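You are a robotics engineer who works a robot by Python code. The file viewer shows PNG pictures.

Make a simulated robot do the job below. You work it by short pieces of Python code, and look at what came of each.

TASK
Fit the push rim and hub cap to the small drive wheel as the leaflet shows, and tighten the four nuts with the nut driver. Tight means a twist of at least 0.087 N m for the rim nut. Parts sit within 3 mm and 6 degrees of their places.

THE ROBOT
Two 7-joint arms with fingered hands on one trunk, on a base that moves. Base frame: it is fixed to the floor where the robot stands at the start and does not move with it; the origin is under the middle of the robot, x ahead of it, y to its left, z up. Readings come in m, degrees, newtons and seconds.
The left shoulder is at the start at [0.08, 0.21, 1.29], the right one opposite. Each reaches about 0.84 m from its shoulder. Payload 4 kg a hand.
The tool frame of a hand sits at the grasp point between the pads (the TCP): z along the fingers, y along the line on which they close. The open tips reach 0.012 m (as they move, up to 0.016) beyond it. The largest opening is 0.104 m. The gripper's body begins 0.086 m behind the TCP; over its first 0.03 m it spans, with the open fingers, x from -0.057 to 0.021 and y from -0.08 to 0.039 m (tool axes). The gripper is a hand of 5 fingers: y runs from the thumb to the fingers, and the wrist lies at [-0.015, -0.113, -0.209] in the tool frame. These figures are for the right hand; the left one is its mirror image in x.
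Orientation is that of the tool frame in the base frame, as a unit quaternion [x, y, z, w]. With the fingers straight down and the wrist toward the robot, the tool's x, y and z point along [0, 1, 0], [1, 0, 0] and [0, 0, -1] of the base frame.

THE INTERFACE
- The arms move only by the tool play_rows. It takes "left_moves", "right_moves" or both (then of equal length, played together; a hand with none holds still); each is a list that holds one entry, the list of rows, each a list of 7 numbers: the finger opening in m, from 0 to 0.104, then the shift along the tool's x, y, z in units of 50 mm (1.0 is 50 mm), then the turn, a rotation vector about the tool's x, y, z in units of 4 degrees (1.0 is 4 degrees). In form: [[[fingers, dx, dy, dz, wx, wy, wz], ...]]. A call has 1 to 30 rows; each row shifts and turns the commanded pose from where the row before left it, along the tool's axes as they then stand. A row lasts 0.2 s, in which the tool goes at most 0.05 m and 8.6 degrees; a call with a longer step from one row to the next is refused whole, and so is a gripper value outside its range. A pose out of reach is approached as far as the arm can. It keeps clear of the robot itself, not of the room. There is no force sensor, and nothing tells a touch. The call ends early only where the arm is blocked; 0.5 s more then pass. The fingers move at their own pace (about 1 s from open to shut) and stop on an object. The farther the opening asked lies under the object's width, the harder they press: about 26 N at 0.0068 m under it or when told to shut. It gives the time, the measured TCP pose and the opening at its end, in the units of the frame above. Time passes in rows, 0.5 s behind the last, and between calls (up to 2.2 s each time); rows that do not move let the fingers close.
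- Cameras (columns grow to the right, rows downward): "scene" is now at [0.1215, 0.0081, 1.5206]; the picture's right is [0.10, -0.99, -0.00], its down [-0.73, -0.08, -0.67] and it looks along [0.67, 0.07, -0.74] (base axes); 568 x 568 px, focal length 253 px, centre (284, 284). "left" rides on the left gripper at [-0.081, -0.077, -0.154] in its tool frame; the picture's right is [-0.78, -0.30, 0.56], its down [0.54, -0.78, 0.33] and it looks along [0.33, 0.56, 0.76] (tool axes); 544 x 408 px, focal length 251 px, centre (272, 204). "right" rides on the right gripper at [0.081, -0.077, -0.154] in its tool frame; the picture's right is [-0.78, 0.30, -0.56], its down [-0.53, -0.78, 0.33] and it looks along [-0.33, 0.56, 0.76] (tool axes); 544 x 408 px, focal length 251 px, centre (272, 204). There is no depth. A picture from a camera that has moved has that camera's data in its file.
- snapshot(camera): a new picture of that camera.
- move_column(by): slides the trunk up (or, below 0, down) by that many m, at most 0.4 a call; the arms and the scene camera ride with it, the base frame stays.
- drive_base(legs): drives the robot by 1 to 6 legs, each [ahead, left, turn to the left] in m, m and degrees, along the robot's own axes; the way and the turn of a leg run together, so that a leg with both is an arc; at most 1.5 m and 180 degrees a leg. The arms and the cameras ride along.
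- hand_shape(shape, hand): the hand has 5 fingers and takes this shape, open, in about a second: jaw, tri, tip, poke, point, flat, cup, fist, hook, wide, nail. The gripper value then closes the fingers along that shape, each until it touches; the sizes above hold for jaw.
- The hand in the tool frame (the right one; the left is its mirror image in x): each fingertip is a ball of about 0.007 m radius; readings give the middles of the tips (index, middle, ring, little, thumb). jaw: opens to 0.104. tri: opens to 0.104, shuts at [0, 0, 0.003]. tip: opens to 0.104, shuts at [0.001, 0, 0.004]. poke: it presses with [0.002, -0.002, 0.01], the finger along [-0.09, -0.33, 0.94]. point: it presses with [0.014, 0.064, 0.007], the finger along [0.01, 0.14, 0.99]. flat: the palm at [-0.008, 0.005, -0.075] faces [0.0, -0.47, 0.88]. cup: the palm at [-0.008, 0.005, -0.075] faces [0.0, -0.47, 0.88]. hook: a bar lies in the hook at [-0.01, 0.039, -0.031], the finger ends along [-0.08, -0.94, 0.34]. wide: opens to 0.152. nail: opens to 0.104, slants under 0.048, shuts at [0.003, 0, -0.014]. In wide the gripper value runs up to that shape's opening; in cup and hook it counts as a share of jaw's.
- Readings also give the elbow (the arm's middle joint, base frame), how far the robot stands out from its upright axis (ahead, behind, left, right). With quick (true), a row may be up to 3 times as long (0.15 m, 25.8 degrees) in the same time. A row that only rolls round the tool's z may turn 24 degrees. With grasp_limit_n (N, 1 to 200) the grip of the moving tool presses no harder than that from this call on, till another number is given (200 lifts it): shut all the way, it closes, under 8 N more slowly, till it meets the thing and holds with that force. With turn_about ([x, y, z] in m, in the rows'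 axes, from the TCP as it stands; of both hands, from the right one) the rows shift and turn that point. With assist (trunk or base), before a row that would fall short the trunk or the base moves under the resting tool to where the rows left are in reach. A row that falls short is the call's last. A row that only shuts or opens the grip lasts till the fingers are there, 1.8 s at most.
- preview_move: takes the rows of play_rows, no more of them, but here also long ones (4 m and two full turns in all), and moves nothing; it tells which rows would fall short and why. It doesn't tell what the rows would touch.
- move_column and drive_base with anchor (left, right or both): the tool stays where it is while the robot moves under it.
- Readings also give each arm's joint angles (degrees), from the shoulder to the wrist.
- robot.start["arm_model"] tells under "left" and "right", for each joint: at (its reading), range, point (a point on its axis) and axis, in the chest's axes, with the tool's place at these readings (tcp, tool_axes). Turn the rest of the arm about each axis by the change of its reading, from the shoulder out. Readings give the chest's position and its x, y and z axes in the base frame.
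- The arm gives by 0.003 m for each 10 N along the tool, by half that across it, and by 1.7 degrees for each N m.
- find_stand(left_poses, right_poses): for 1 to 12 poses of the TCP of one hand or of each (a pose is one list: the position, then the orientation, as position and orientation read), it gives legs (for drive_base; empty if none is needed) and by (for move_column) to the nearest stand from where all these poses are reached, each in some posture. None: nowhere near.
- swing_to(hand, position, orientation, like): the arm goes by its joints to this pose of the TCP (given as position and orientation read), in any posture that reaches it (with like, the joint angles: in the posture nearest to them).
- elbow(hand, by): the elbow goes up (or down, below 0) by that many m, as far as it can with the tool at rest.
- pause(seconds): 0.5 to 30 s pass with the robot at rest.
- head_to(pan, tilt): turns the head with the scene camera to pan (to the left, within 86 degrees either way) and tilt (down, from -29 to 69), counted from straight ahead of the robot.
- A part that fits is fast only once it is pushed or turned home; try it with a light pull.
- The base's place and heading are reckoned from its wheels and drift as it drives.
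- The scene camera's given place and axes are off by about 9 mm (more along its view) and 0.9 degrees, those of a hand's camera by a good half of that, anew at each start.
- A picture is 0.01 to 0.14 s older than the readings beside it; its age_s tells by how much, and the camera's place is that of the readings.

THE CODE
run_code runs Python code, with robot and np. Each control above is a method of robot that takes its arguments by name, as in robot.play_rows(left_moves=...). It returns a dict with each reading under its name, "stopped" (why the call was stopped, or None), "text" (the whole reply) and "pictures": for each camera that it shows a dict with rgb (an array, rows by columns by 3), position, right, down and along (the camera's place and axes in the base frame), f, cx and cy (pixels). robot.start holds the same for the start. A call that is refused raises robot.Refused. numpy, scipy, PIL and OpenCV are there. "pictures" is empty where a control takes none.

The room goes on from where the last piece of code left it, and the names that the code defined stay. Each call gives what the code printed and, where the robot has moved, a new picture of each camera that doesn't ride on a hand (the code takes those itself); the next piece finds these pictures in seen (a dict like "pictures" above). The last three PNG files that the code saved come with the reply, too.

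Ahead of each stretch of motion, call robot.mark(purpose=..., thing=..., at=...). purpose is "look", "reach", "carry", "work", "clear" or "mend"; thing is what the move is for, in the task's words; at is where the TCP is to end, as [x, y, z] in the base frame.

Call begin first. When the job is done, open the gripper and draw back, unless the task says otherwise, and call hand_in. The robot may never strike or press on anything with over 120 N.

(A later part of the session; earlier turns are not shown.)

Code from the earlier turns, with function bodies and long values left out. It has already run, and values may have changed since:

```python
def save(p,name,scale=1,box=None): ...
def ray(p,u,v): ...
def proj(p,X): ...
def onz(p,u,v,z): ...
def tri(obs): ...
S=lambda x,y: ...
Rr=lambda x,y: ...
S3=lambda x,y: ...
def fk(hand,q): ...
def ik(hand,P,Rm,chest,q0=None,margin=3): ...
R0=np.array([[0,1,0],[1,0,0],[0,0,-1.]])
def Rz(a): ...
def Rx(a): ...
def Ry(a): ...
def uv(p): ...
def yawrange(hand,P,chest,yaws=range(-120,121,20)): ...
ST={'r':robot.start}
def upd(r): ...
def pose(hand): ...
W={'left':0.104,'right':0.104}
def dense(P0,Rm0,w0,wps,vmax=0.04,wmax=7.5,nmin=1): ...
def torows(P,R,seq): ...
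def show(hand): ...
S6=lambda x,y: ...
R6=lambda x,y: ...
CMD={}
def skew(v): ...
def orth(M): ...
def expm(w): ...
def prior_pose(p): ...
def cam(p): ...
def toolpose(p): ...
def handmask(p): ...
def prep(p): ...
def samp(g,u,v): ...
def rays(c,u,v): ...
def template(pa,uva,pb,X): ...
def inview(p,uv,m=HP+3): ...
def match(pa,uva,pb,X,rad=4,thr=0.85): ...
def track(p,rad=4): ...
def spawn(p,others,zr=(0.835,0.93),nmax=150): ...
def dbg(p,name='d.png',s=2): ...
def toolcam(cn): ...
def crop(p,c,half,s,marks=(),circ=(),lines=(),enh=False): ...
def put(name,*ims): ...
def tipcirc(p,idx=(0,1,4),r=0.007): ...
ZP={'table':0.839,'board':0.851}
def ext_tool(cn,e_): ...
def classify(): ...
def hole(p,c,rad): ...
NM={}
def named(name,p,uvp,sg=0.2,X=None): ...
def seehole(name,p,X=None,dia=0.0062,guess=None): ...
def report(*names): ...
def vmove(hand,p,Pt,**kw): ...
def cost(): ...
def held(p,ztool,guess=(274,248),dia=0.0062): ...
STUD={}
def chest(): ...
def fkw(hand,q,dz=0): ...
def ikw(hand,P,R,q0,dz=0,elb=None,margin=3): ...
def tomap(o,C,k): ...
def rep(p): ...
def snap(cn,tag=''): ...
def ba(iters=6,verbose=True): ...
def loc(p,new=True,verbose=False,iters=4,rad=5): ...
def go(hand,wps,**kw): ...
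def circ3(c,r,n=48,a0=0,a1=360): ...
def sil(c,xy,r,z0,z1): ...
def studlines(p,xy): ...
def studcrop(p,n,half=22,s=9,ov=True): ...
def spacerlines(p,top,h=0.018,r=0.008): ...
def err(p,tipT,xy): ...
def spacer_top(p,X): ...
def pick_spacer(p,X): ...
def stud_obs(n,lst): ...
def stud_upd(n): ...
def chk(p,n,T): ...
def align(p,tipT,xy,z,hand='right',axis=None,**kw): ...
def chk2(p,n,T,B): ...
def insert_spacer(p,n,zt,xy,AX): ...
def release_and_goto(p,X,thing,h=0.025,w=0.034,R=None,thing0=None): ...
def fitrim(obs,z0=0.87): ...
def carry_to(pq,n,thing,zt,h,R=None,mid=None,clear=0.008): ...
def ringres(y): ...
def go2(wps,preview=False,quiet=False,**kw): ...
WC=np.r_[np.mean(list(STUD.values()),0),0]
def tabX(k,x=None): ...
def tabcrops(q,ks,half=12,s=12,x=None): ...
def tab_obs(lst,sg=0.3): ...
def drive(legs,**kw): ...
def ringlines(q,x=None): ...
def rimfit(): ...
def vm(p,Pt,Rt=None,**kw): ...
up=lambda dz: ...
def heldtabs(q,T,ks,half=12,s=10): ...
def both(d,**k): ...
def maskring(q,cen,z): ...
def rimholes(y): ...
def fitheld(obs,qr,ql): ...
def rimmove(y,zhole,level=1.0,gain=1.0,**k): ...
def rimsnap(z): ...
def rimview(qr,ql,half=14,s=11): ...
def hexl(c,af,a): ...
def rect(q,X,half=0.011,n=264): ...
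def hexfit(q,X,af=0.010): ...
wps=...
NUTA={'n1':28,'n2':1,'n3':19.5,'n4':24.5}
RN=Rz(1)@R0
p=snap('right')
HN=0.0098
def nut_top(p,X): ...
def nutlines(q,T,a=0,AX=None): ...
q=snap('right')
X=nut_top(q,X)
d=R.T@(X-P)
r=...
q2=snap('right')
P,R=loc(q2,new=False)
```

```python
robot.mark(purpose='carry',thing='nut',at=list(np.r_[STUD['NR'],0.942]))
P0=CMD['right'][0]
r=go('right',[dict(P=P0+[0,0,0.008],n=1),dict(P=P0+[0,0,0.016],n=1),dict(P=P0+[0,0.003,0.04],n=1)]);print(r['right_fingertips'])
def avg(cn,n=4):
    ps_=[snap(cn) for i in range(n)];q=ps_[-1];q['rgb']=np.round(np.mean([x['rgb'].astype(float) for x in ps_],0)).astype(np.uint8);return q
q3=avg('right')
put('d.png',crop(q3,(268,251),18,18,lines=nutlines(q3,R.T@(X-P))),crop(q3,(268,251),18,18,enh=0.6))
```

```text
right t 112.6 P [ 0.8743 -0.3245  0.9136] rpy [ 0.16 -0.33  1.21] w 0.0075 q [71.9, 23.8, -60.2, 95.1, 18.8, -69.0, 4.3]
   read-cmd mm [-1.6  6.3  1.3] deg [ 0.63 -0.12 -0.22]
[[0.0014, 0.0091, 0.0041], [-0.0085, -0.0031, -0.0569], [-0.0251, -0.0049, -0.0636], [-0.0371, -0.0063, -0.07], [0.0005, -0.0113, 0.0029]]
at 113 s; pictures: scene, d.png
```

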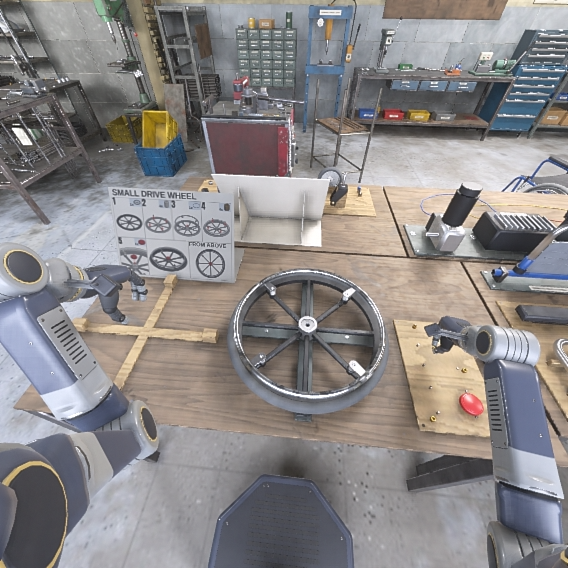

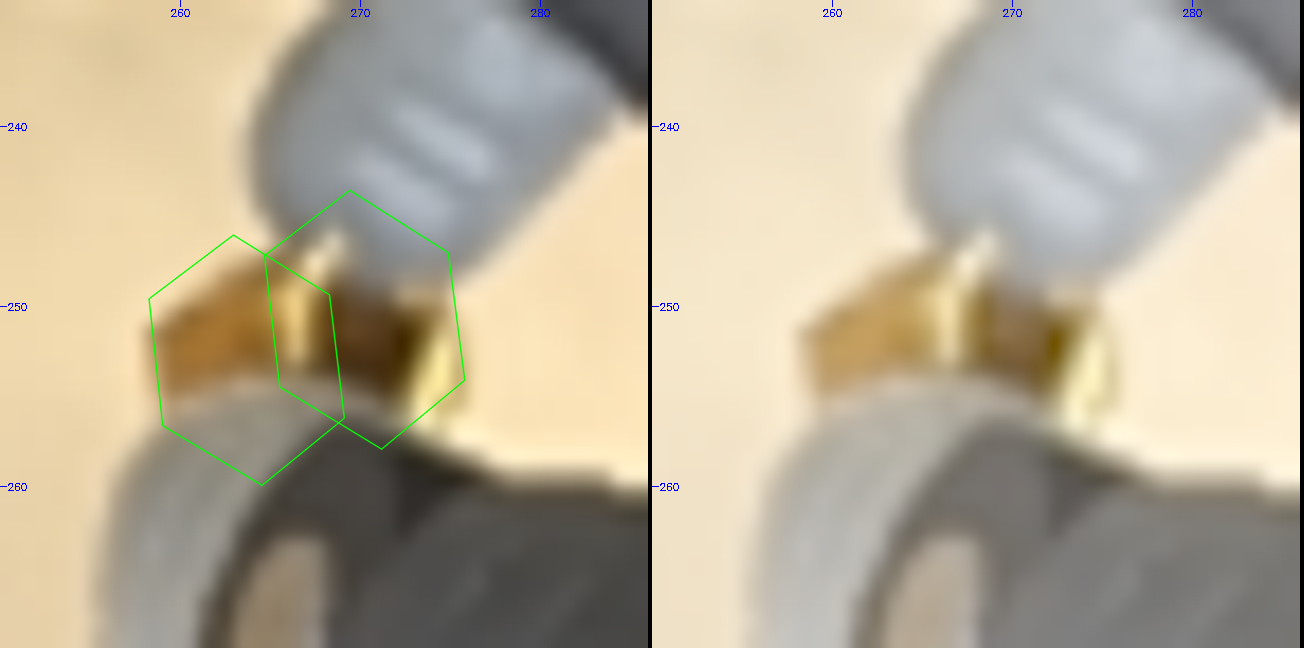

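```python
tc=toolcam('right');T0=R.T@(X-P);T=onz(tc,*(proj(tc,T0)+[-0.1,1.9]),T0[2]);NB=T+[0,0,HN];print(T0,T,NB)
def goal(p,tipT,Pw,Rt):
    """command pose that brings tool point tipT to Pw with tool orientation Rt (uses the offsets seen in picture p)"""
    P,R=toolpose(p);Pc,Rc=p['cmd']
    return dict(P=np.array(Pw)-Rt@tipT+(Pc-P),R=Rt@R.T@Rc)
loc(q3,new=False)
Y0=13+75;RS=Rz(Y0)@R0
g=goal(q3,NB,np.r_[STUD['NR'],ZP['tip']+0.016],RS);P0=CMD['right'][0]
wp=[dict(P=P0+[-0.015,0.03,0.045],R=Rz(8)@CMD['right'][1],n=2),dict(P=g['P']+[0.02,-0.03,0.015],R=g['R']),dict(g,v=0.02)]
roll=[dict(P=g['P']-[0,0,0.018])]+[dict(R=Rz(-a)@g['R']) for a in(60,120,150,180)]
r=go('right',wp+roll[:1]+[dict(x,wv=22) for x in roll[1:]],preview=True)
```

```text
[-0.0004  0.0012  0.001 ] [-0.0008 -0.0003  0.001 ] [-0.0008 -0.0003  0.0108]
pic 88 n 285 tool [ 0.8738 -0.3266  0.9127] rpy [ 0.1  -0.33  1.19] est-cmd [-2.   4.2  0.4] est-read [ 0.8 -0.6 -0.9]
26 every row is in reach
right fingertips at the last pose, as now bent (base frame): [[0.749, -0.133, 0.938], [0.741, -0.12, 0.999], [0.724, -0.118, 1.006], [0.712, -0.116, 1.012], [0.749, -0.112, 0.939]]
at 113 s; pictures: scene
```

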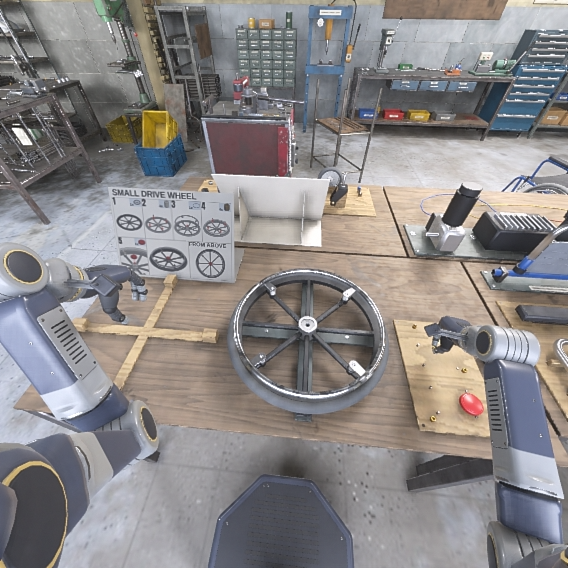

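```python
def snapw(cn='right',new=True,n=1,**k):
    q=snap(cn) if n==1 else avg(cn,n);maskring(q,WC,0.923);loc(q,new=new,**k);return q
r=go('right',wp)
p=snapw(n=3);err(p,NB,STUD['NR'])
def tiplines(q,xy):
    c=cam(q);return [proj(c,circ3(np.r_[xy,ZP['tip']],0.003))]+[proj(c,l) for l in sil(c,xy,0.003,0.9235,ZP['tip'])]
def nutchk(q,xy,T,name='d.png',c=(262,253),half=22,s=14):
    put(name,crop(q,c,half,s,lines=tiplines(q,xy)+nutlines(q,T)),crop(q,c,half,s))
nutchk(p,STUD['NR'],T);dbg(p,'e.png')
```

```text
right t 116.1 P [ 0.7481 -0.1241  0.96  ] rpy [-0.57 -0.01 87.82] w 0.0075 q [59.6, 35.5, -71.8, 102.1, 64.1, -85.6, -48.3]
   read-cmd mm [-0.1  4.2  1.7] deg [ 0.14 -0.01 -0.43]
pic 91 n 49 tool [ 0.7475 -0.1245  0.9602] rpy [-0.58  0.02 87.63] est-cmd [-0.7  3.8  1.9] est-read [0.1 0.8 0.2]
  part bottom [ 0.7484 -0.1248  0.9494] to go mm [-1.42  0.39]
at 116 s; pictures: scene, d.png, e.png
```

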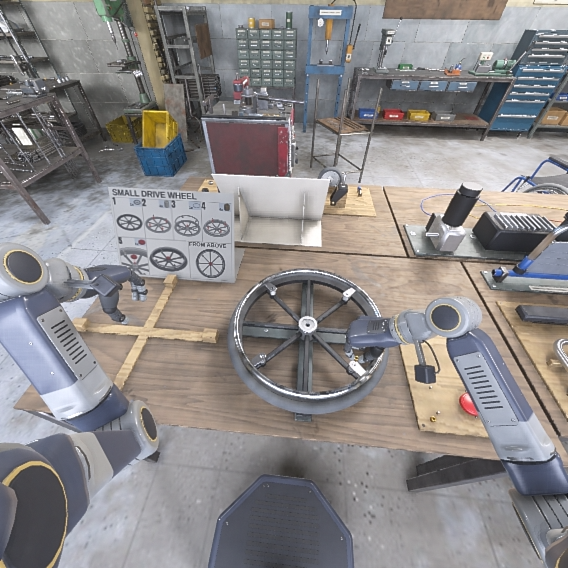

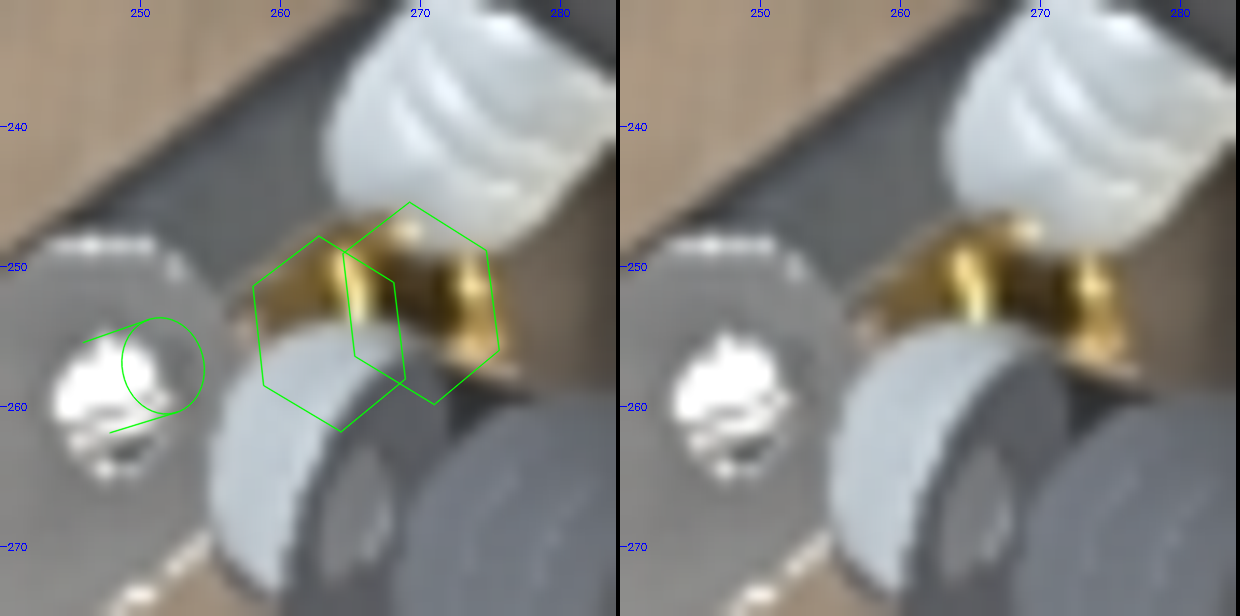

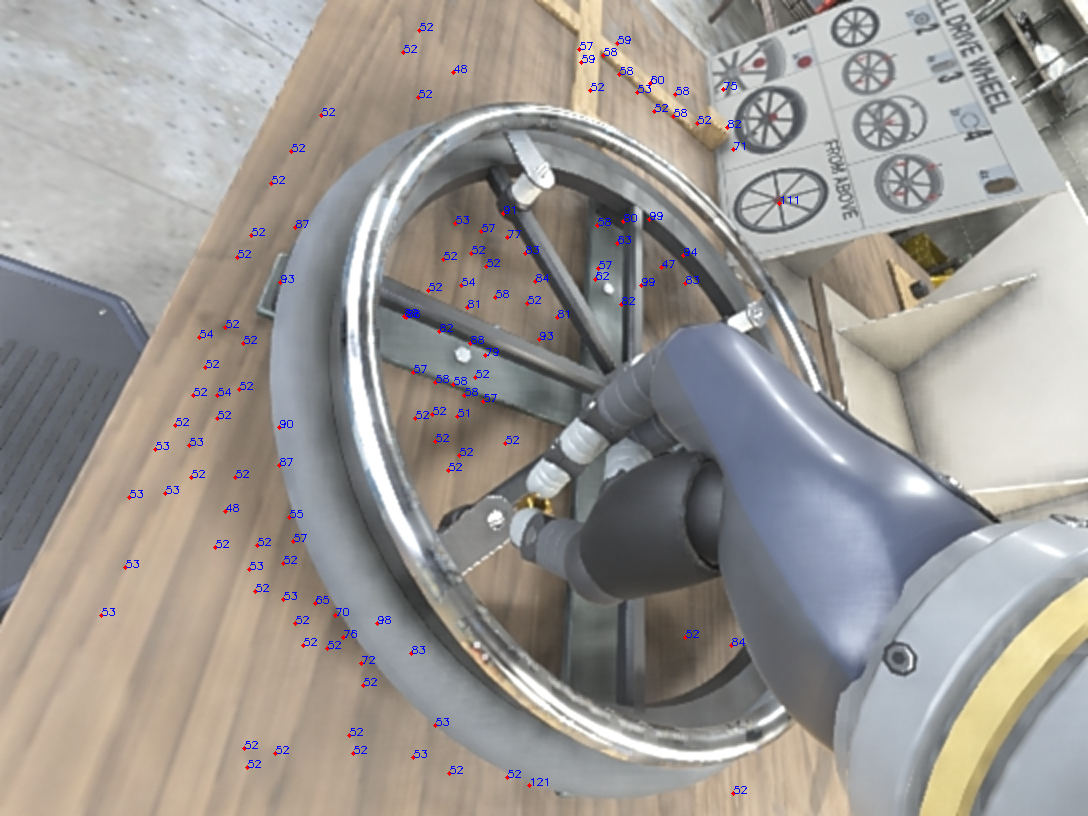

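```python
def shifted(q,X,du):
    c=cam(q);return onz(c,*(proj(c,X)+du),X[2])
xy=shifted(p,np.r_[STUD['NR'],0.927],[-0.1,0.6])[:2];print(xy-STUD['NR'])
T=onz(tc,*(proj(tc,T)+[-0.3,0]),T[2]);NB=T+[0,0,HN]
r=go('right',[dict(goal(p,NB,np.r_[xy,ZP['tip']+0.0025],RS),v=0.008)])
p=snapw(new=False,n=3);err(p,NB,xy);nutchk(p,xy,T)
```

```text
[ 0.0001 -0.0005]
right t 116.8 P [ 0.7475 -0.1228  0.9459] rpy [ 0.12 -0.23 88.28] w 0.0075 q [60.7, 34.7, -73.8, 100.1, 64.4, -83.9, -50.5]
   read-cmd mm [0.3 5.5 2.5] deg [ 0.33  0.09 -0.34]
pic 94 n 124 tool [ 0.7468 -0.1239  0.9452] rpy [ 0.23 -0.31 88.17] est-cmd [-0.4  4.4  1.8] est-read [ 0.1  0.1 -0.7]
  part bottom [ 0.7474 -0.1243  0.9345] to go mm [-0.29 -0.65]
at 117 s; pictures: scene, d.png
```

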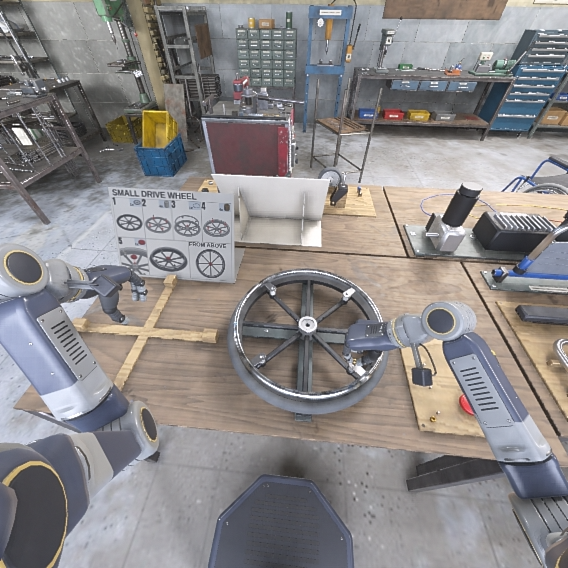

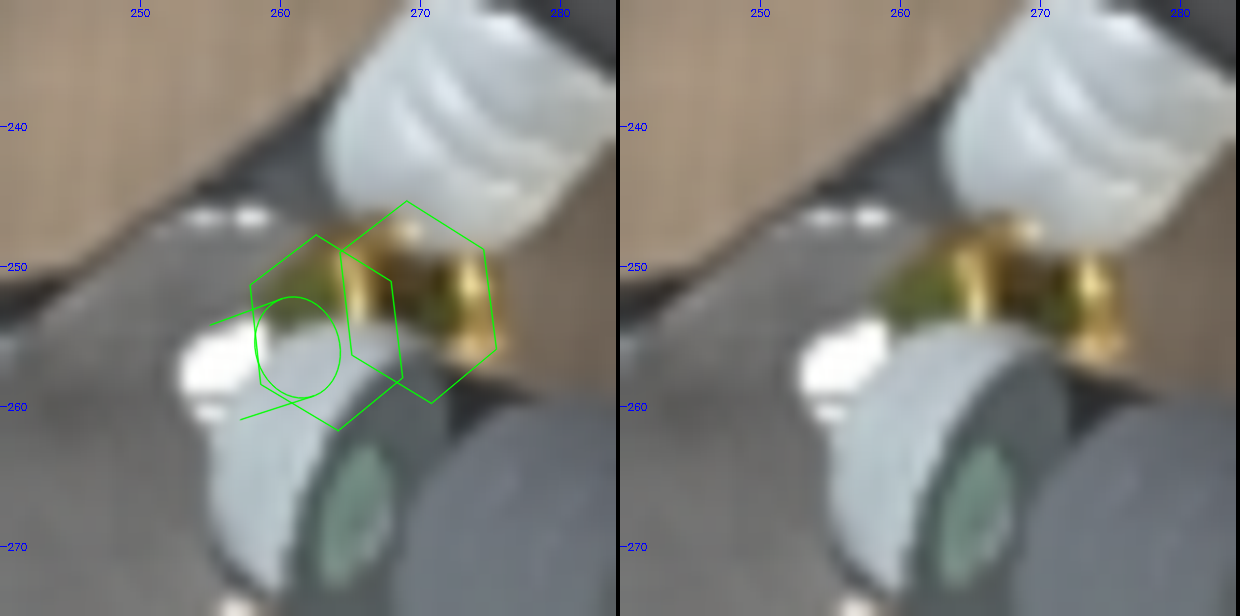

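```python
r=go('right',[align(p,NB,xy,ZP['tip']+0.001,n=1),align(p,NB,xy,ZP['tip']-0.0022,n=2)]);print(r['chest axes'],r['right_fingertips'])
p0=p;p=snapw(new=False,n=3);err(p,NB,xy);nutchk(p,xy,T)
```

```text
right t 117.6 P [ 0.7479 -0.1229  0.9402] rpy [ 0.12 -0.46 88.28] w 0.0075 q [61.2, 34.1, -74.2, 99.7, 63.9, -83.6, -51.2]
   read-cmd mm [0.9 6.1 1.5] deg [ 0.56  0.09 -0.34]
[[0.9739, 0.2271, -0.0022], [-0.2271, 0.9739, -0.0001], [0.0022, 0.0006, 1.0]] [[0.0009, 0.0079, 0.0036], [-0.0085, -0.0031, -0.0569], [-0.0251, -0.0049, -0.0636], [-0.0371, -0.0063, -0.07], [0.0005, -0.0113, 0.0029]]
pic 97 n 120 tool [ 0.7469 -0.1248  0.9405] rpy [ 0.24 -0.34 88.12] est-cmd [-0.1  4.2  1.7] est-read [-0.3 -0.6  0.3]
  part bottom [ 0.7474 -0.1252  0.9297] to go mm [-0.31  0.19]
at 118 s; pictures: scene, d.png
```

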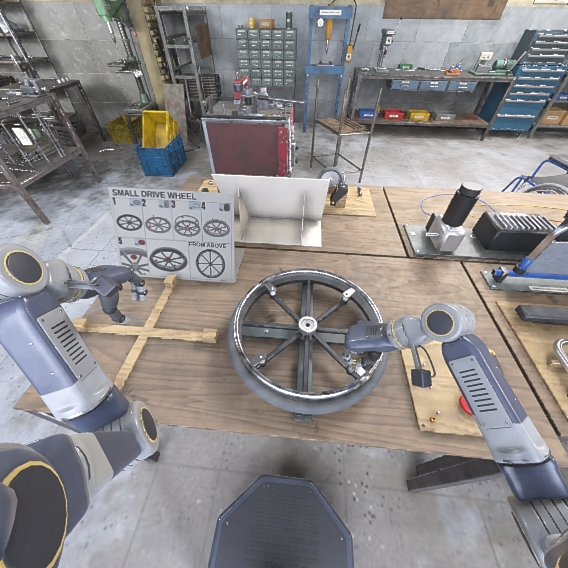

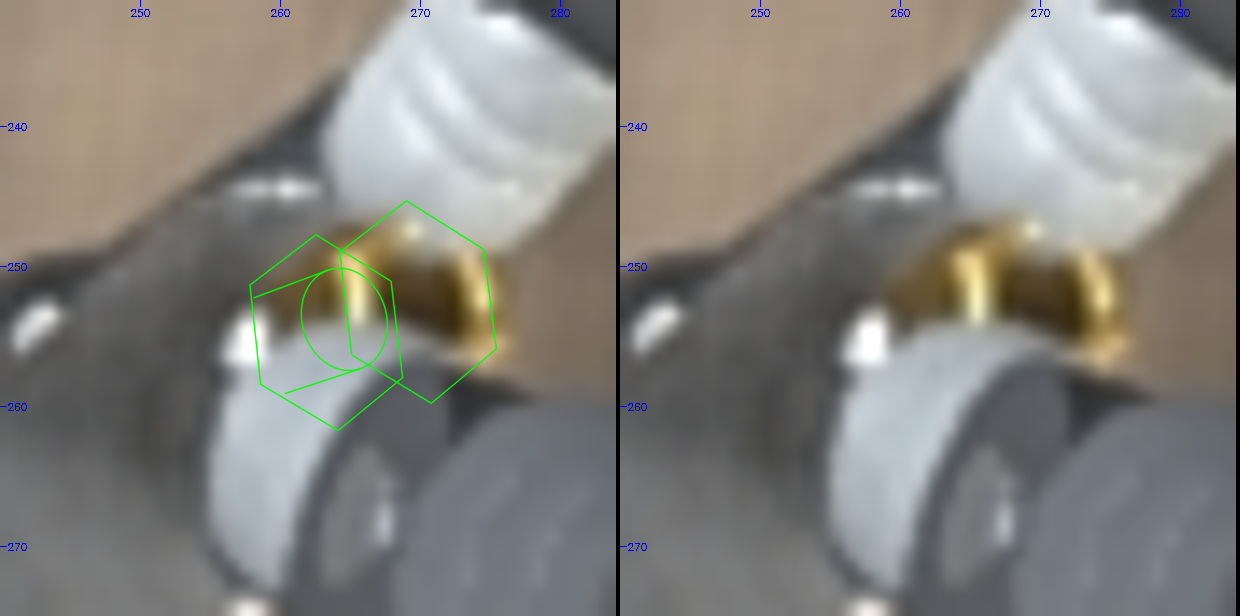

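```python
r=go('right',[align(p,NB,xy,ZP['tip']-0.0052,n=2)]);print(r['chest axes'],r['right_fingertips'])
p0=p;p=snapw(new=False,n=3);err(p,NB,xy);nutchk(p,xy,T)
```

```text
right t 118.3 P [ 0.747  -0.1243  0.9395] rpy [ 0.12 -0.46 88.17] w 0.0072 q [61.4, 33.8, -74.4, 99.6, 63.7, -83.4, -51.4]
   read-cmd mm [0.4 4.5 3.6] deg [ 0.56  0.09 -0.46]
[[0.9739, 0.2271, -0.0019], [-0.2271, 0.9739, 0.0], [0.0018, 0.0004, 1.0]] [[0.0009, 0.0079, 0.0036], [-0.0085, -0.0031, -0.0569], [-0.0251, -0.0049, -0.0636], [-0.0371, -0.0063, -0.07], [0.0005, -0.0113, 0.0029]]
pic 100 n 114 tool [ 0.7463 -0.1245  0.9387] rpy [ 0.19 -0.36 88.08] est-cmd [-0.3  4.3  2.9] est-read [ 0.   1.1 -0.8]
  part bottom [ 0.7468 -0.1249  0.9279] to go mm [ 0.25 -0.1 ]
at 118 s; pictures: scene, d.png
```

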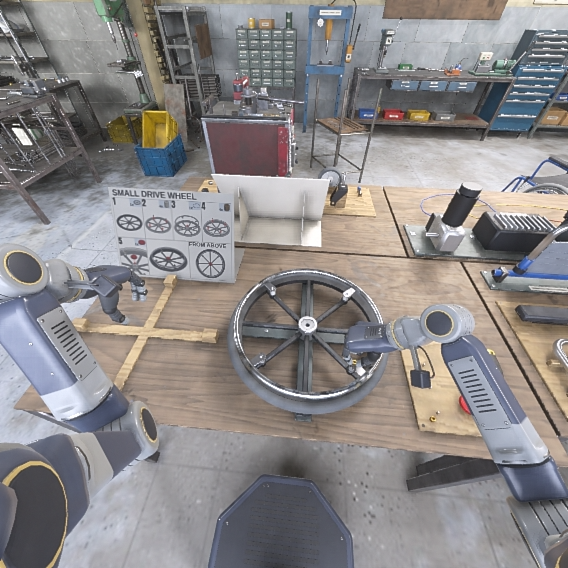

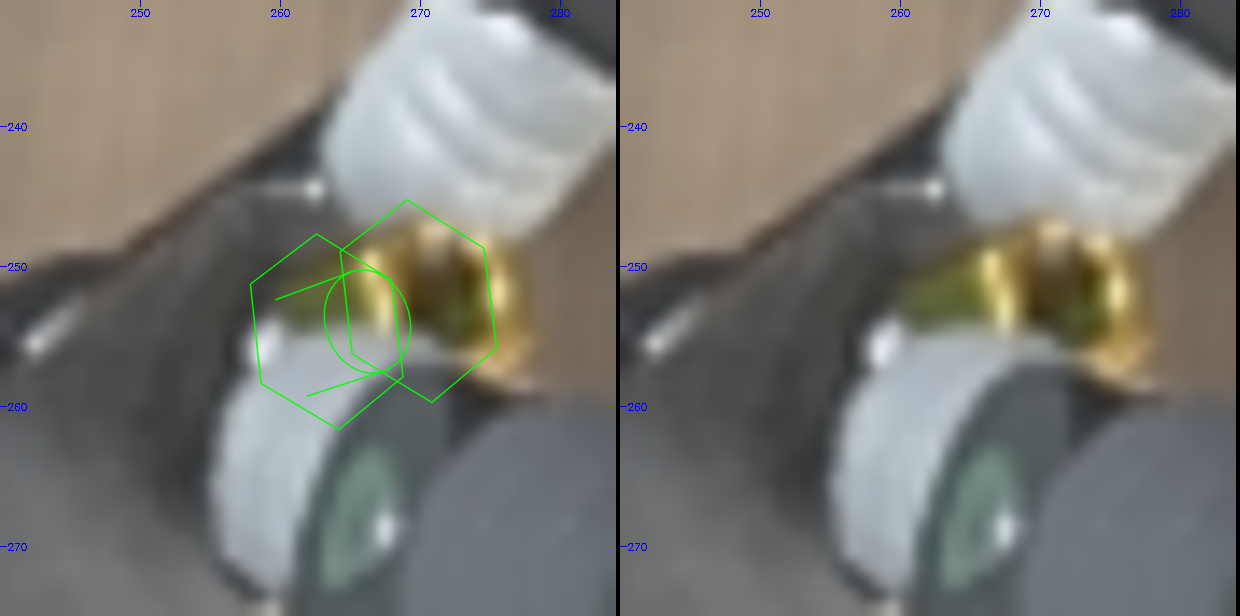

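```python
def sync(p,dP=(0,0,0)):
    P,R=toolpose(p);CMD[p['cam']]=(P+dP,R);p['cmd']=CMD[p['cam']]
def roll(hand,deg,about=(0,0,0),step=12,dz=0.0,preview=False,ease=True,**kw):
    """clockwise from above for deg>0 (tool z down); dz: metres down in all"""
    n=int(np.ceil(abs(deg)/step));f=np.ones(n)
    if ease and n>=4: f=np.r_[0.5,np.ones(n-1),0.5];n+=1
    f=f/f.sum();rows=[[W[hand],0.,0.,float(dz*k/0.05),0.,0.,float(deg*k/4)] for k in f]
    if preview: r=robot.preview_move(**{hand+'_moves':[rows]},turn_about=[float(a) for a in about]);print(r['text'].split('\n')[0]);return r
    r=upd(robot.play_rows(**{hand+'_moves':[rows]},turn_about=[float(a) for a in about],**kw))
    P,R=CMD[hand];R1=R@Rz(deg);a=np.array(about);CMD[hand]=(P+R@a-R1@a+R[:,2]*dz,R1)
    for l in r['text'].split('\n'):
        if 'out of reach' in l or 'short' in l or 'blocked' in l: print('!!',l)
    show(hand);return r
sync(p)
P,R=toolpose(p);ab=R.T@(np.r_[xy,0.935]-P);print(ab)
robot.mark(purpose='work',thing='nut',at=list(P))
r=roll('right',90,ab,step=10);print(r['chest axes'],r['right_fingertips'])
p0=p;p=snapw(new=True,n=3);err(p,NB,xy);nutchk(p,xy,T)
```

```text
[-0.0008 -0.0005  0.0037]
right t 120.7 P [ 0.7472 -0.123   0.9384] rpy [ 0.08  0.24 -1.78] w 0.0077 q [87.5, -0.7, -108.6, 116.0, -21.2, -85.1, 31.7]
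[[0.9739, 0.2271, -0.0016], [-0.2271, 0.9739, -0.0004], [0.0015, 0.0008, 1.0]] [[0.0009, 0.0079, 0.0036], [-0.0085, -0.0031, -0.0569], [-0.0251, -0.0049, -0.0636], [-0.0371, -0.0063, -0.07], [0.0005, -0.0113, 0.0029]]
pic 103 n 284 tool [ 0.7475 -0.1235  0.9389] rpy [ 0.05  0.15 -1.79] est-cmd [-0.1  0.7  0.2] est-read [1.1 0.6 0.5]
  part bottom [ 0.747  -0.1241  0.9281] to go mm [ 0.08 -0.91]
at 121 s; pictures: scene, d.png
```

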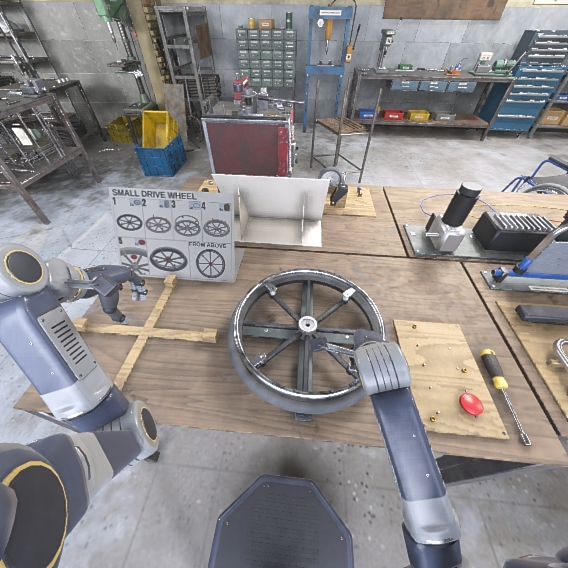

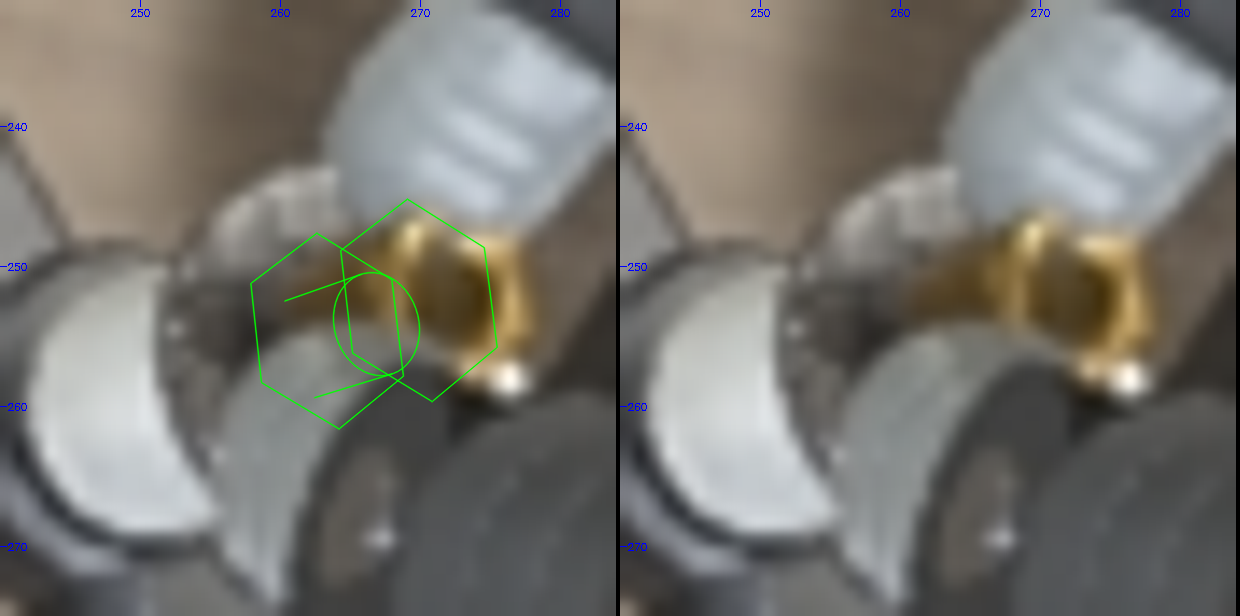

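```python
P,R=toolpose(p);ab=R.T@(np.r_[xy,0.935]-P);print(ab)
r=roll('right',90,ab,step=12,preview=True);print(r['text'])
if 'every row' in r['text']:
    r=roll('right',90,ab,step=12);print(r['chest axes'],r['right_fingertips'],r['right_elbow'])
    p1=p;p=snapw(new=True,n=3);err(p,NB,xy);nutchk(p,xy,T);save(p,'r.png',2)
```

```text
[-0.0015 -0.0004  0.0039]
every row is in reach
every row is in reach
right fingertips at the last pose, as now bent (base frame): [[0.75, -0.134, 0.933], [0.741, -0.122, 0.994], [0.724, -0.12, 1.001], [0.712, -0.118, 1.007], [0.749, -0.114, 0.935]]
right t 123.0 P [ 0.7489 -0.1253  0.9396] rpy [ -0.11   0.23 -89.2 ] w 0.0059 q [106.5, -61.5, -90.1, 83.3, -98.3, -88.5, 93.1]
[[0.9739, 0.2272, -0.0018], [-0.2272, 0.9739, -0.0014], [0.0015, 0.0018, 1.0]] [[0.0011, 0.0098, 0.004], [-0.0085, -0.0031, -0.0569], [-0.0251, -0.0049, -0.0636], [-0.0371, -0.0063, -0.07], [0.0006, -0.0109, 0.0024]] [0.4308, -0.0081, 1.1571]
pic 106 n 80 tool [ 0.7483 -0.1252  0.938 ] rpy [ -0.17   0.1  -89.17] est-cmd [-0.4  0.9 -0.7] est-read [ 0.2  1.3 -1.6]
  part bottom [ 0.7477 -0.1248  0.9273] to go mm [-0.6  -0.23]
at 123 s; pictures: scene, d.png, r.png
```

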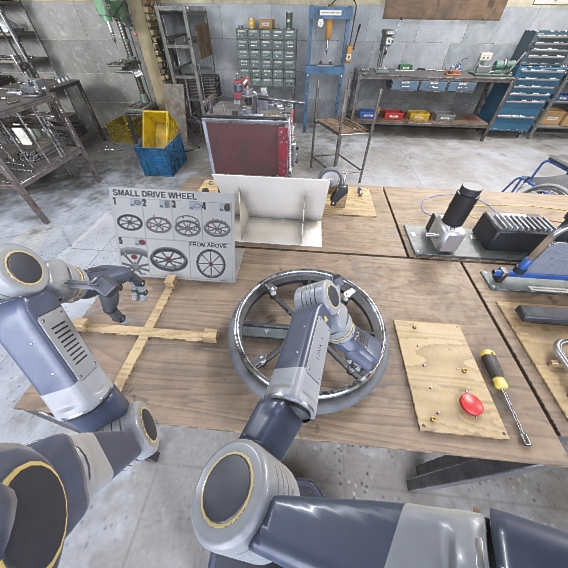

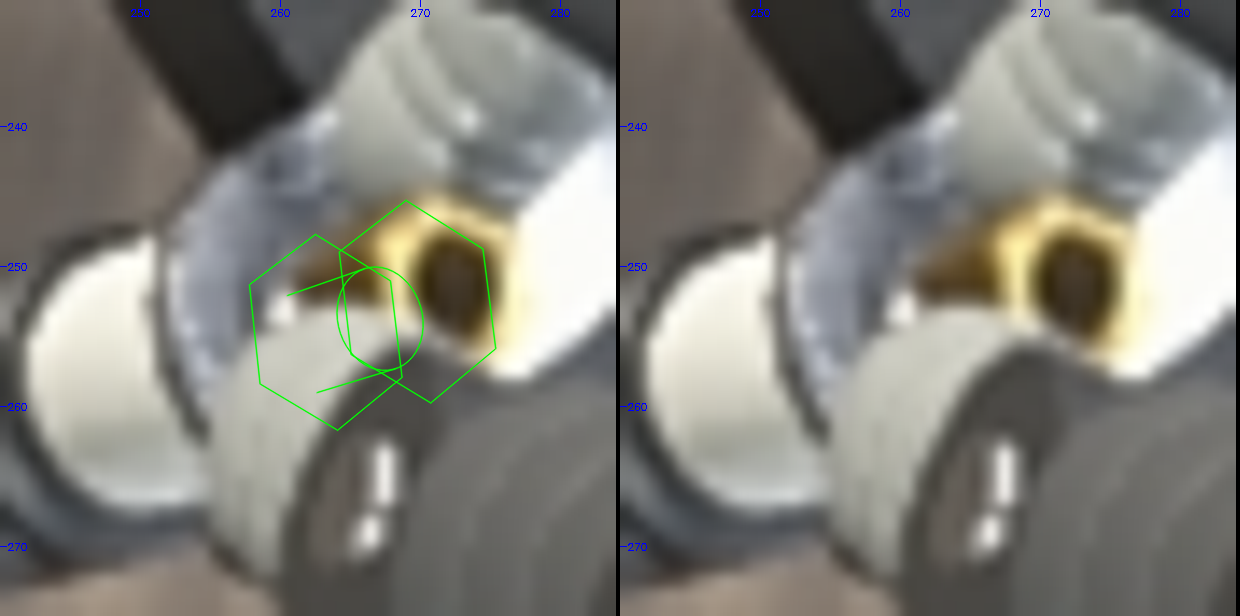

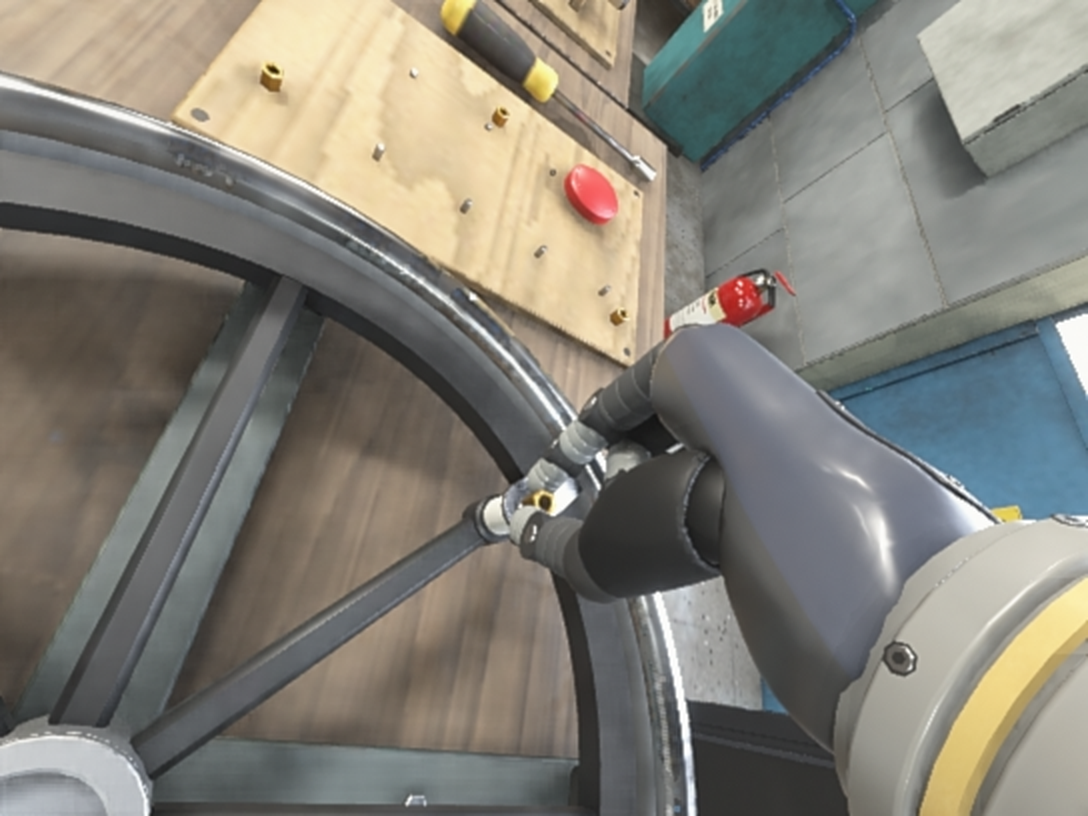

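```python
def axis_z(q,u,xy):
    o,d=ray(cam(q),*u);t=(xy-o[:2])@d[:2]/(d[:2]@d[:2]);Y=o+t*d;return round(float(Y[2]),4),np.round((Y[:2]-xy)*1000,1)
print(axis_z(p0,(271.9,252.3),xy),axis_z(p1,(271.7,252.6),xy),axis_z(p,(272.3,251.3),xy))
r=go('right',[dict(P=CMD['right'][0]+[0,0,0.0035],n=2)]);print(r['chest axes'],r['right_fingertips'])
p2=p;p=snapw(new=False,n=3);err(p,NB,xy);nutchk(p,xy,T)
```

```text
(0.9402, array([ 0.2, -0.2])) (0.9392, array([0., 0.])) (0.9398, array([ 0.4, -0.4]))
right t 123.9 P [ 0.7485 -0.1242  0.9409] rpy [  0.     0.11 -89.08] w 0.0055 q [106.3, -59.1, -93.0, 83.9, -95.8, -91.1, 92.4]
   read-cmd mm [-0.2  1.9 -1.3] deg [-0.24 -0.19  2.84]
[[0.9739, 0.2271, -0.0023], [-0.2272, 0.9739, -0.0011], [0.002, 0.0016, 1.0]] [[0.0011, 0.0098, 0.004], [-0.0085, -0.0031, -0.0569], [-0.0251, -0.0049, -0.0636], [-0.0371, -0.0063, -0.07], [0.0021, -0.0117, 0.0024]]
pic 109 n 109 tool [ 0.7481 -0.126   0.9403] rpy [ -0.1    0.03 -89.06] est-cmd [-0.6  0.1 -1.9] est-read [ 0.4 -0.4 -0.6]
  part bottom [ 0.7475 -0.1255  0.9296] to go mm [-0.4   0.54]
at 124 s; pictures: scene, d.png
```

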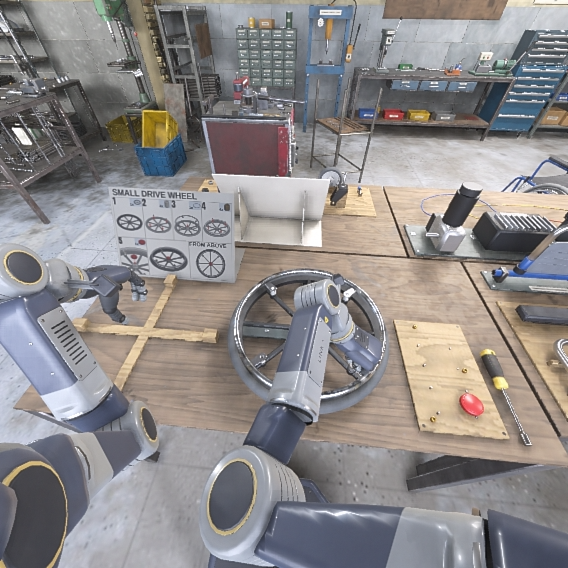

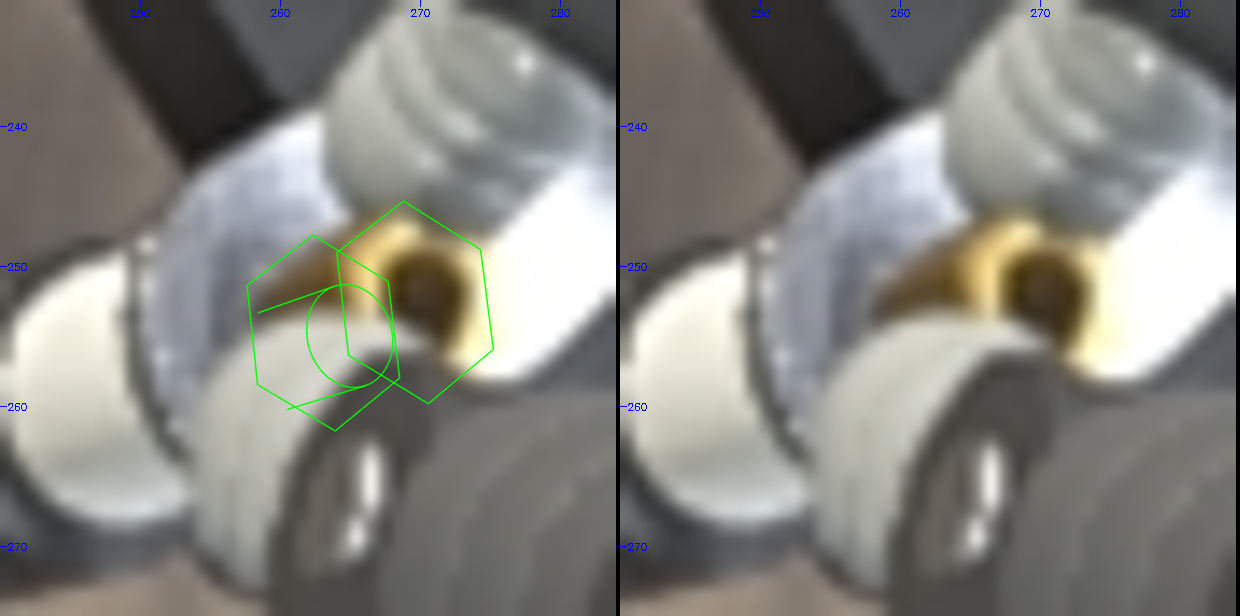

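```python
print(axis_z(p,(270.0,252.3),xy))
robot.mark(purpose='clear',thing='nut',at=list(CMD['right'][0]+[0,0,0.03]))
sync(p)
P0=CMD['right'][0];R0_=CMD['right'][1]
go('right',[dict(w=0.024,n=1),dict(P=P0+[0,0,0.022],n=2)],quiet=True)
pa_=snapw(n=2)
X=NM['n1']['X'];RN=Rz(NUTA['n1'])@R0
robot.mark(purpose='reach',thing='nut',at=list(X+[0,0,0.001]))
wp=[dict(P=P0+[0.03,-0.03,0.04],R=Rz(-45)@R0),dict(P=X+[-0.05,0.04,0.09],R=Rz(5)@R0),dict(P=X+[0,0,0.022],R=RN,v=0.025)]
go('right',wp,preview=True)
put('d.png',crop(pa_,(255,255),24,14,lines=tiplines(pa_,xy)),crop(pa_,(255,255),24,14))
```

```text
(0.94, array([ 0.6, -0.6]))
pic 111 n 149 tool [ 0.7479 -0.126   0.9632] rpy [ -0.15   0.1  -89.12] est-cmd [-0.2 -0.1  0.9] est-read [ 0.3 -0.1  0.7]
17 right hand would fall short: row 8, 9, 10, 11, 12, 13, 14, 15, 16, 17 (row 8: joint 1 at its end (1 is at the shoulder); short by 0.008 m and 2.0 degrees; another posture of the arm reaches the last pose; with assist the robot looks for a place from which the rows are in reach)
right fingertips at the last pose, as now bent (base frame): [[0.977, -0.283, 0.891], [0.96, -0.301, 0.942], [0.965, -0.317, 0.951], [0.969, -0.328, 0.957], [0.942, -0.301, 0.892]]
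at 126 s; pictures: scene, d.png
```

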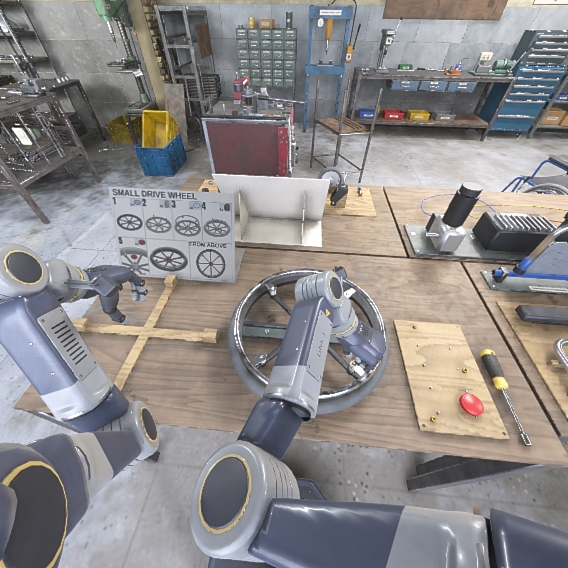

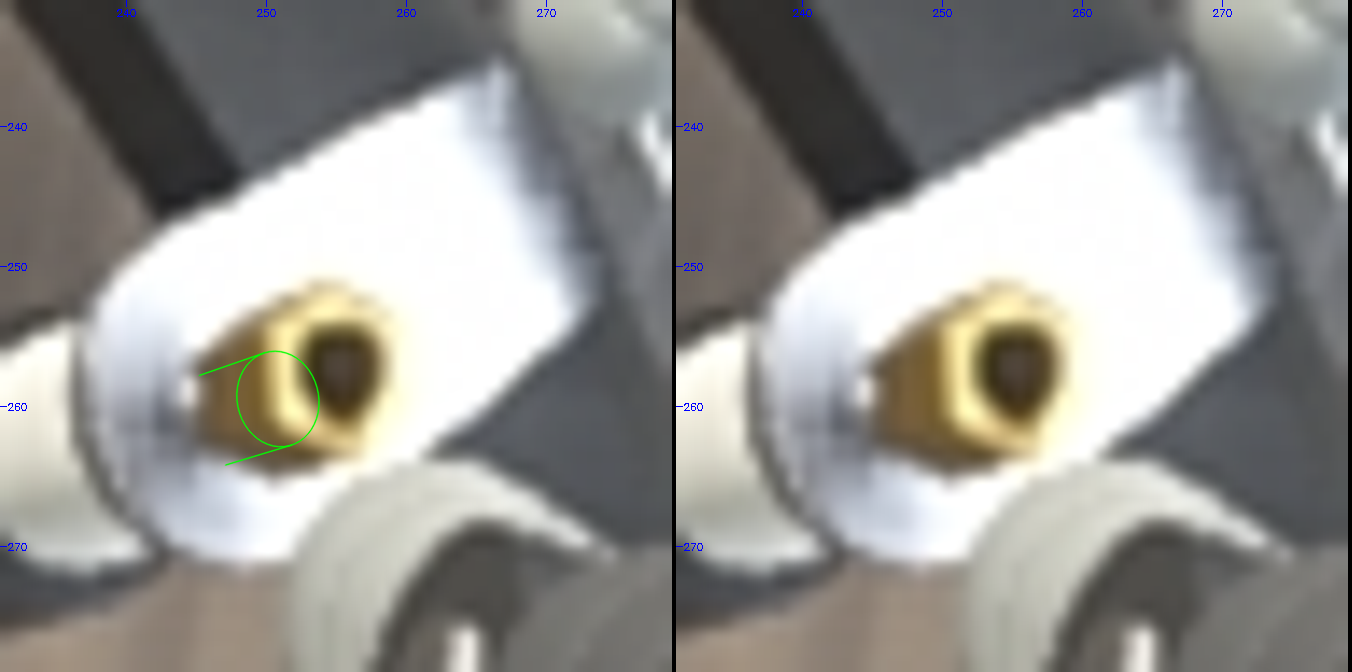

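```python
print(axis_z(pa_,(255.3,257.2),xy))
for yaw1,dP in [(20,[0.0,0.0,0.04]),(10,[0.03,0.0,0.04]),(0,[0.04,-0.01,0.04]),(28,[0.04,-0.03,0.04])]:
    wp=[dict(P=P0+dP,R=Rz(yaw1)@R0,wv=8.5),dict(P=X+[-0.05,0.04,0.09],R=Rz(25)@R0),dict(P=X+[0,0,0.022],R=RN,v=0.025)]
    go('right',wp,preview=True)
```

```text
(0.9402, array([ 0.5, -0.5]))
23 right hand would fall short: row 15, 16, 17, 18, 19, 20, 21, 22, 23 (row 15: joint 1 at its end (1 is at the shoulder); short by 0.036 m and 1.0 degrees; another posture of the arm reaches the last pose; with assist the robot looks for a place from which the rows are in reach)
right fingertips at the last pose, as now bent (base frame): [[0.977, -0.282, 0.891], [0.961, -0.301, 0.942], [0.965, -0.317, 0.951], [0.969, -0.327, 0.957], [0.942, -0.301, 0.892]]
21 right hand would fall short: row 13, 14, 15, 16, 17, 18, 19, 20, 21 (row 13: joint 1 at its end (1 is at the shoulder); short by 0.014 m and 1.0 degrees; another posture of the arm reaches the last pose; with assist the robot looks for a place from which the rows are in reach)
right fingertips at the last pose, as now bent (base frame): [[0.977, -0.282, 0.891], [0.96, -0.301, 0.942], [0.965, -0.317, 0.951], [0.969, -0.327, 0.957], [0.942, -0.301, 0.892]]
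20 right hand would fall short: row 12, 13, 14, 15, 16, 17, 18, 19, 20 (row 12: joint 1 at its end (1 is at the shoulder); short by 0.015 m and 2.0 degrees; another posture of the arm reaches the last pose; with assist the robot looks for a place from which the rows are in reach)
right fingertips at the last pose, as now bent (base frame): [[0.977, -0.282, 0.891], [0.961, -0.301, 0.942], [0.965, -0.317, 0.951], [0.969, -0.327, 0.957], [0.942, -0.301, 0.892]]
22 right hand would fall short: row 13, 14, 15, 16, 17, 18, 19, 20, 21, 22 (row 13: joint 1 at its end (1 is at the shoulder); short by 0.003 m and 5.0 degrees; another posture of the arm reaches the last pose; with assist the robot looks for a place from which the rows are in reach)
right fingertips at the last pose, as now bent (base frame): [[0.977, -0.283, 0.891], [0.96, -0.301, 0.942], [0.965, -0.317, 0.951], [0.969, -0.328, 0.957], [0.942, -0.301, 0.892]]
at 126 s; pictures: scene
```

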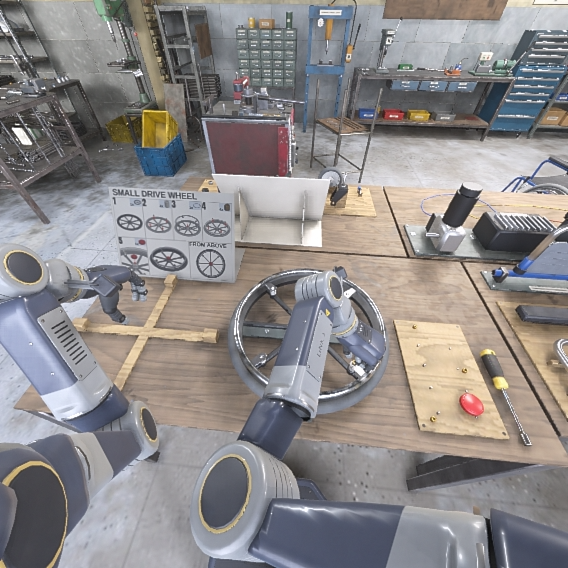

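```python
def simswing(hand,P,R,like,pr=True):
    q0=np.array(ST['r'][hand+'_joint angles']);q1,e=ikw(hand,P,R,like);out=[]
    for s in np.linspace(0,1,11):
        p_,R_,pts=fkw(hand,q0+(q1-q0)*s);out.append(p_)
        if pr: print(round(s,1),p_,'tilt %.0f'%np.degrees(np.arccos(-R_[2,2])),'elbow',pts[3],'r %.3f'%np.linalg.norm(p_[:2]-WC[:2]))
    print(np.round(q1),e);return q1
print(ST['r']['right_joint angles'])
Pg=X+[-0.02,0.0,0.09]
q1=simswing('right',Pg,RN,[55,45,-58,78,35,-68,0])
```

```text
[106.4, -62.0, -93.9, 85.9, -98.5, -92.0, 90.0]
code86:5: RuntimeWarning: invalid value encountered in arccos
  if pr: print(round(s,1),p_,'tilt %.0f'%np.degrees(np.arccos(-R_[2,2])),'elbow',pts[3],'r %.3f'%np.linalg.norm(p_[:2]-WC[:2]))
0.0 [ 0.7454 -0.125   0.964 ] tilt nan elbow [ 0.4284 -0.0065  1.156 ] r 0.163
0.1 [ 0.7148 -0.1202  0.8887] tilt 10 elbow [ 0.4069 -0.0384  1.1101] r 0.177
0.2 [ 0.6867 -0.1342  0.8262] tilt 18 elbow [ 0.3917 -0.0795  1.0706] r 0.207
0.3 [ 0.6683 -0.1628  0.7789] tilt 25 elbow [ 0.3845 -0.1278  1.0388] r 0.240
0.4 [ 0.665  -0.2003  0.7481] tilt 29 elbow [ 0.3866 -0.1804  1.0157] r 0.271
0.5 [ 0.6794 -0.2408  0.7348] tilt 30 elbow [ 0.3985 -0.2345  1.0021] r 0.296
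0.6 [ 0.7119 -0.278   0.7399] tilt 29 elbow [ 0.4197 -0.287   0.9986] r 0.315
0.7 [ 0.7601 -0.3062  0.7644] tilt 26 elbow [ 0.4493 -0.335   1.0051] r 0.328
0.8 [ 0.8193 -0.3202  0.8094] tilt 19 elbow [ 0.4856 -0.376   1.0216] r 0.334
0.9 [ 0.8823 -0.3161  0.8755] tilt 11 elbow [ 0.5263 -0.4081  1.0475] r 0.334
1.0 [ 0.9399 -0.292   0.9622] tilt nan elbow [ 0.5686 -0.4298  1.082 ] r 0.325
[ 58.  46. -56.  78.  48. -69. -17.] 3.6205638412070384e-05
at 126 s; pictures: none, as the robot has not moved
```

```python
for yaw1,dP in [(45,[0.0,0.0,0.03]),(70,[0.0,0.0,0.03]),(30,[-0.03,-0.03,0.04]),(30,[-0.03,-0.08,0.04]),(20,[-0.04,-0.12,0.04])]:
    wp=[dict(P=P0+dP,R=Rz(yaw1)@R0,wv=8.5),dict(P=X+[-0.05,0.04,0.09],R=Rz(25)@R0),dict(P=X+[0,0,0.022],R=RN,v=0.025)]
    P_,R_=CMD['right'];rows=torows(P_,R_,dense(P_,R_,W['right'],wp));print(yaw1,dP,len(rows),robot.preview_move(right_moves=[rows[:30]])['text'].split('\n')[0][:200])
```

```text
45 [0.0, 0.0, 0.03] 26 right hand would fall short: row 17, 18, 19, 20, 21, 22, 23, 24, 25, 26 (row 17: joint 1 at its end (1 is at the shoulder); short by 0.034 m and 3.0 degrees; another posture of the arm reaches the las
70 [0.0, 0.0, 0.03] 29 right hand would fall short: row 17, 18, 19, 20, 21, 22, 23, 24, 25, 26, 27, 28, 29 (row 17: joint 1 at its end (1 is at the shoulder); short by 0.001 m and 8.0 degrees; another posture of the arm rea
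30 [-0.03, -0.03, 0.04] 25 right hand would fall short: row 17, 18, 19, 20, 21, 22, 23, 24, 25 (row 17: joint 1 at its end (1 is at the shoulder); short by 0.037 m and 1.0 degrees; another posture of the arm reaches the last po
30 [-0.03, -0.08, 0.04] 24 every row is in reach
20 [-0.04, -0.12, 0.04] 23 every row is in reach
at 126 s; pictures: scene
```

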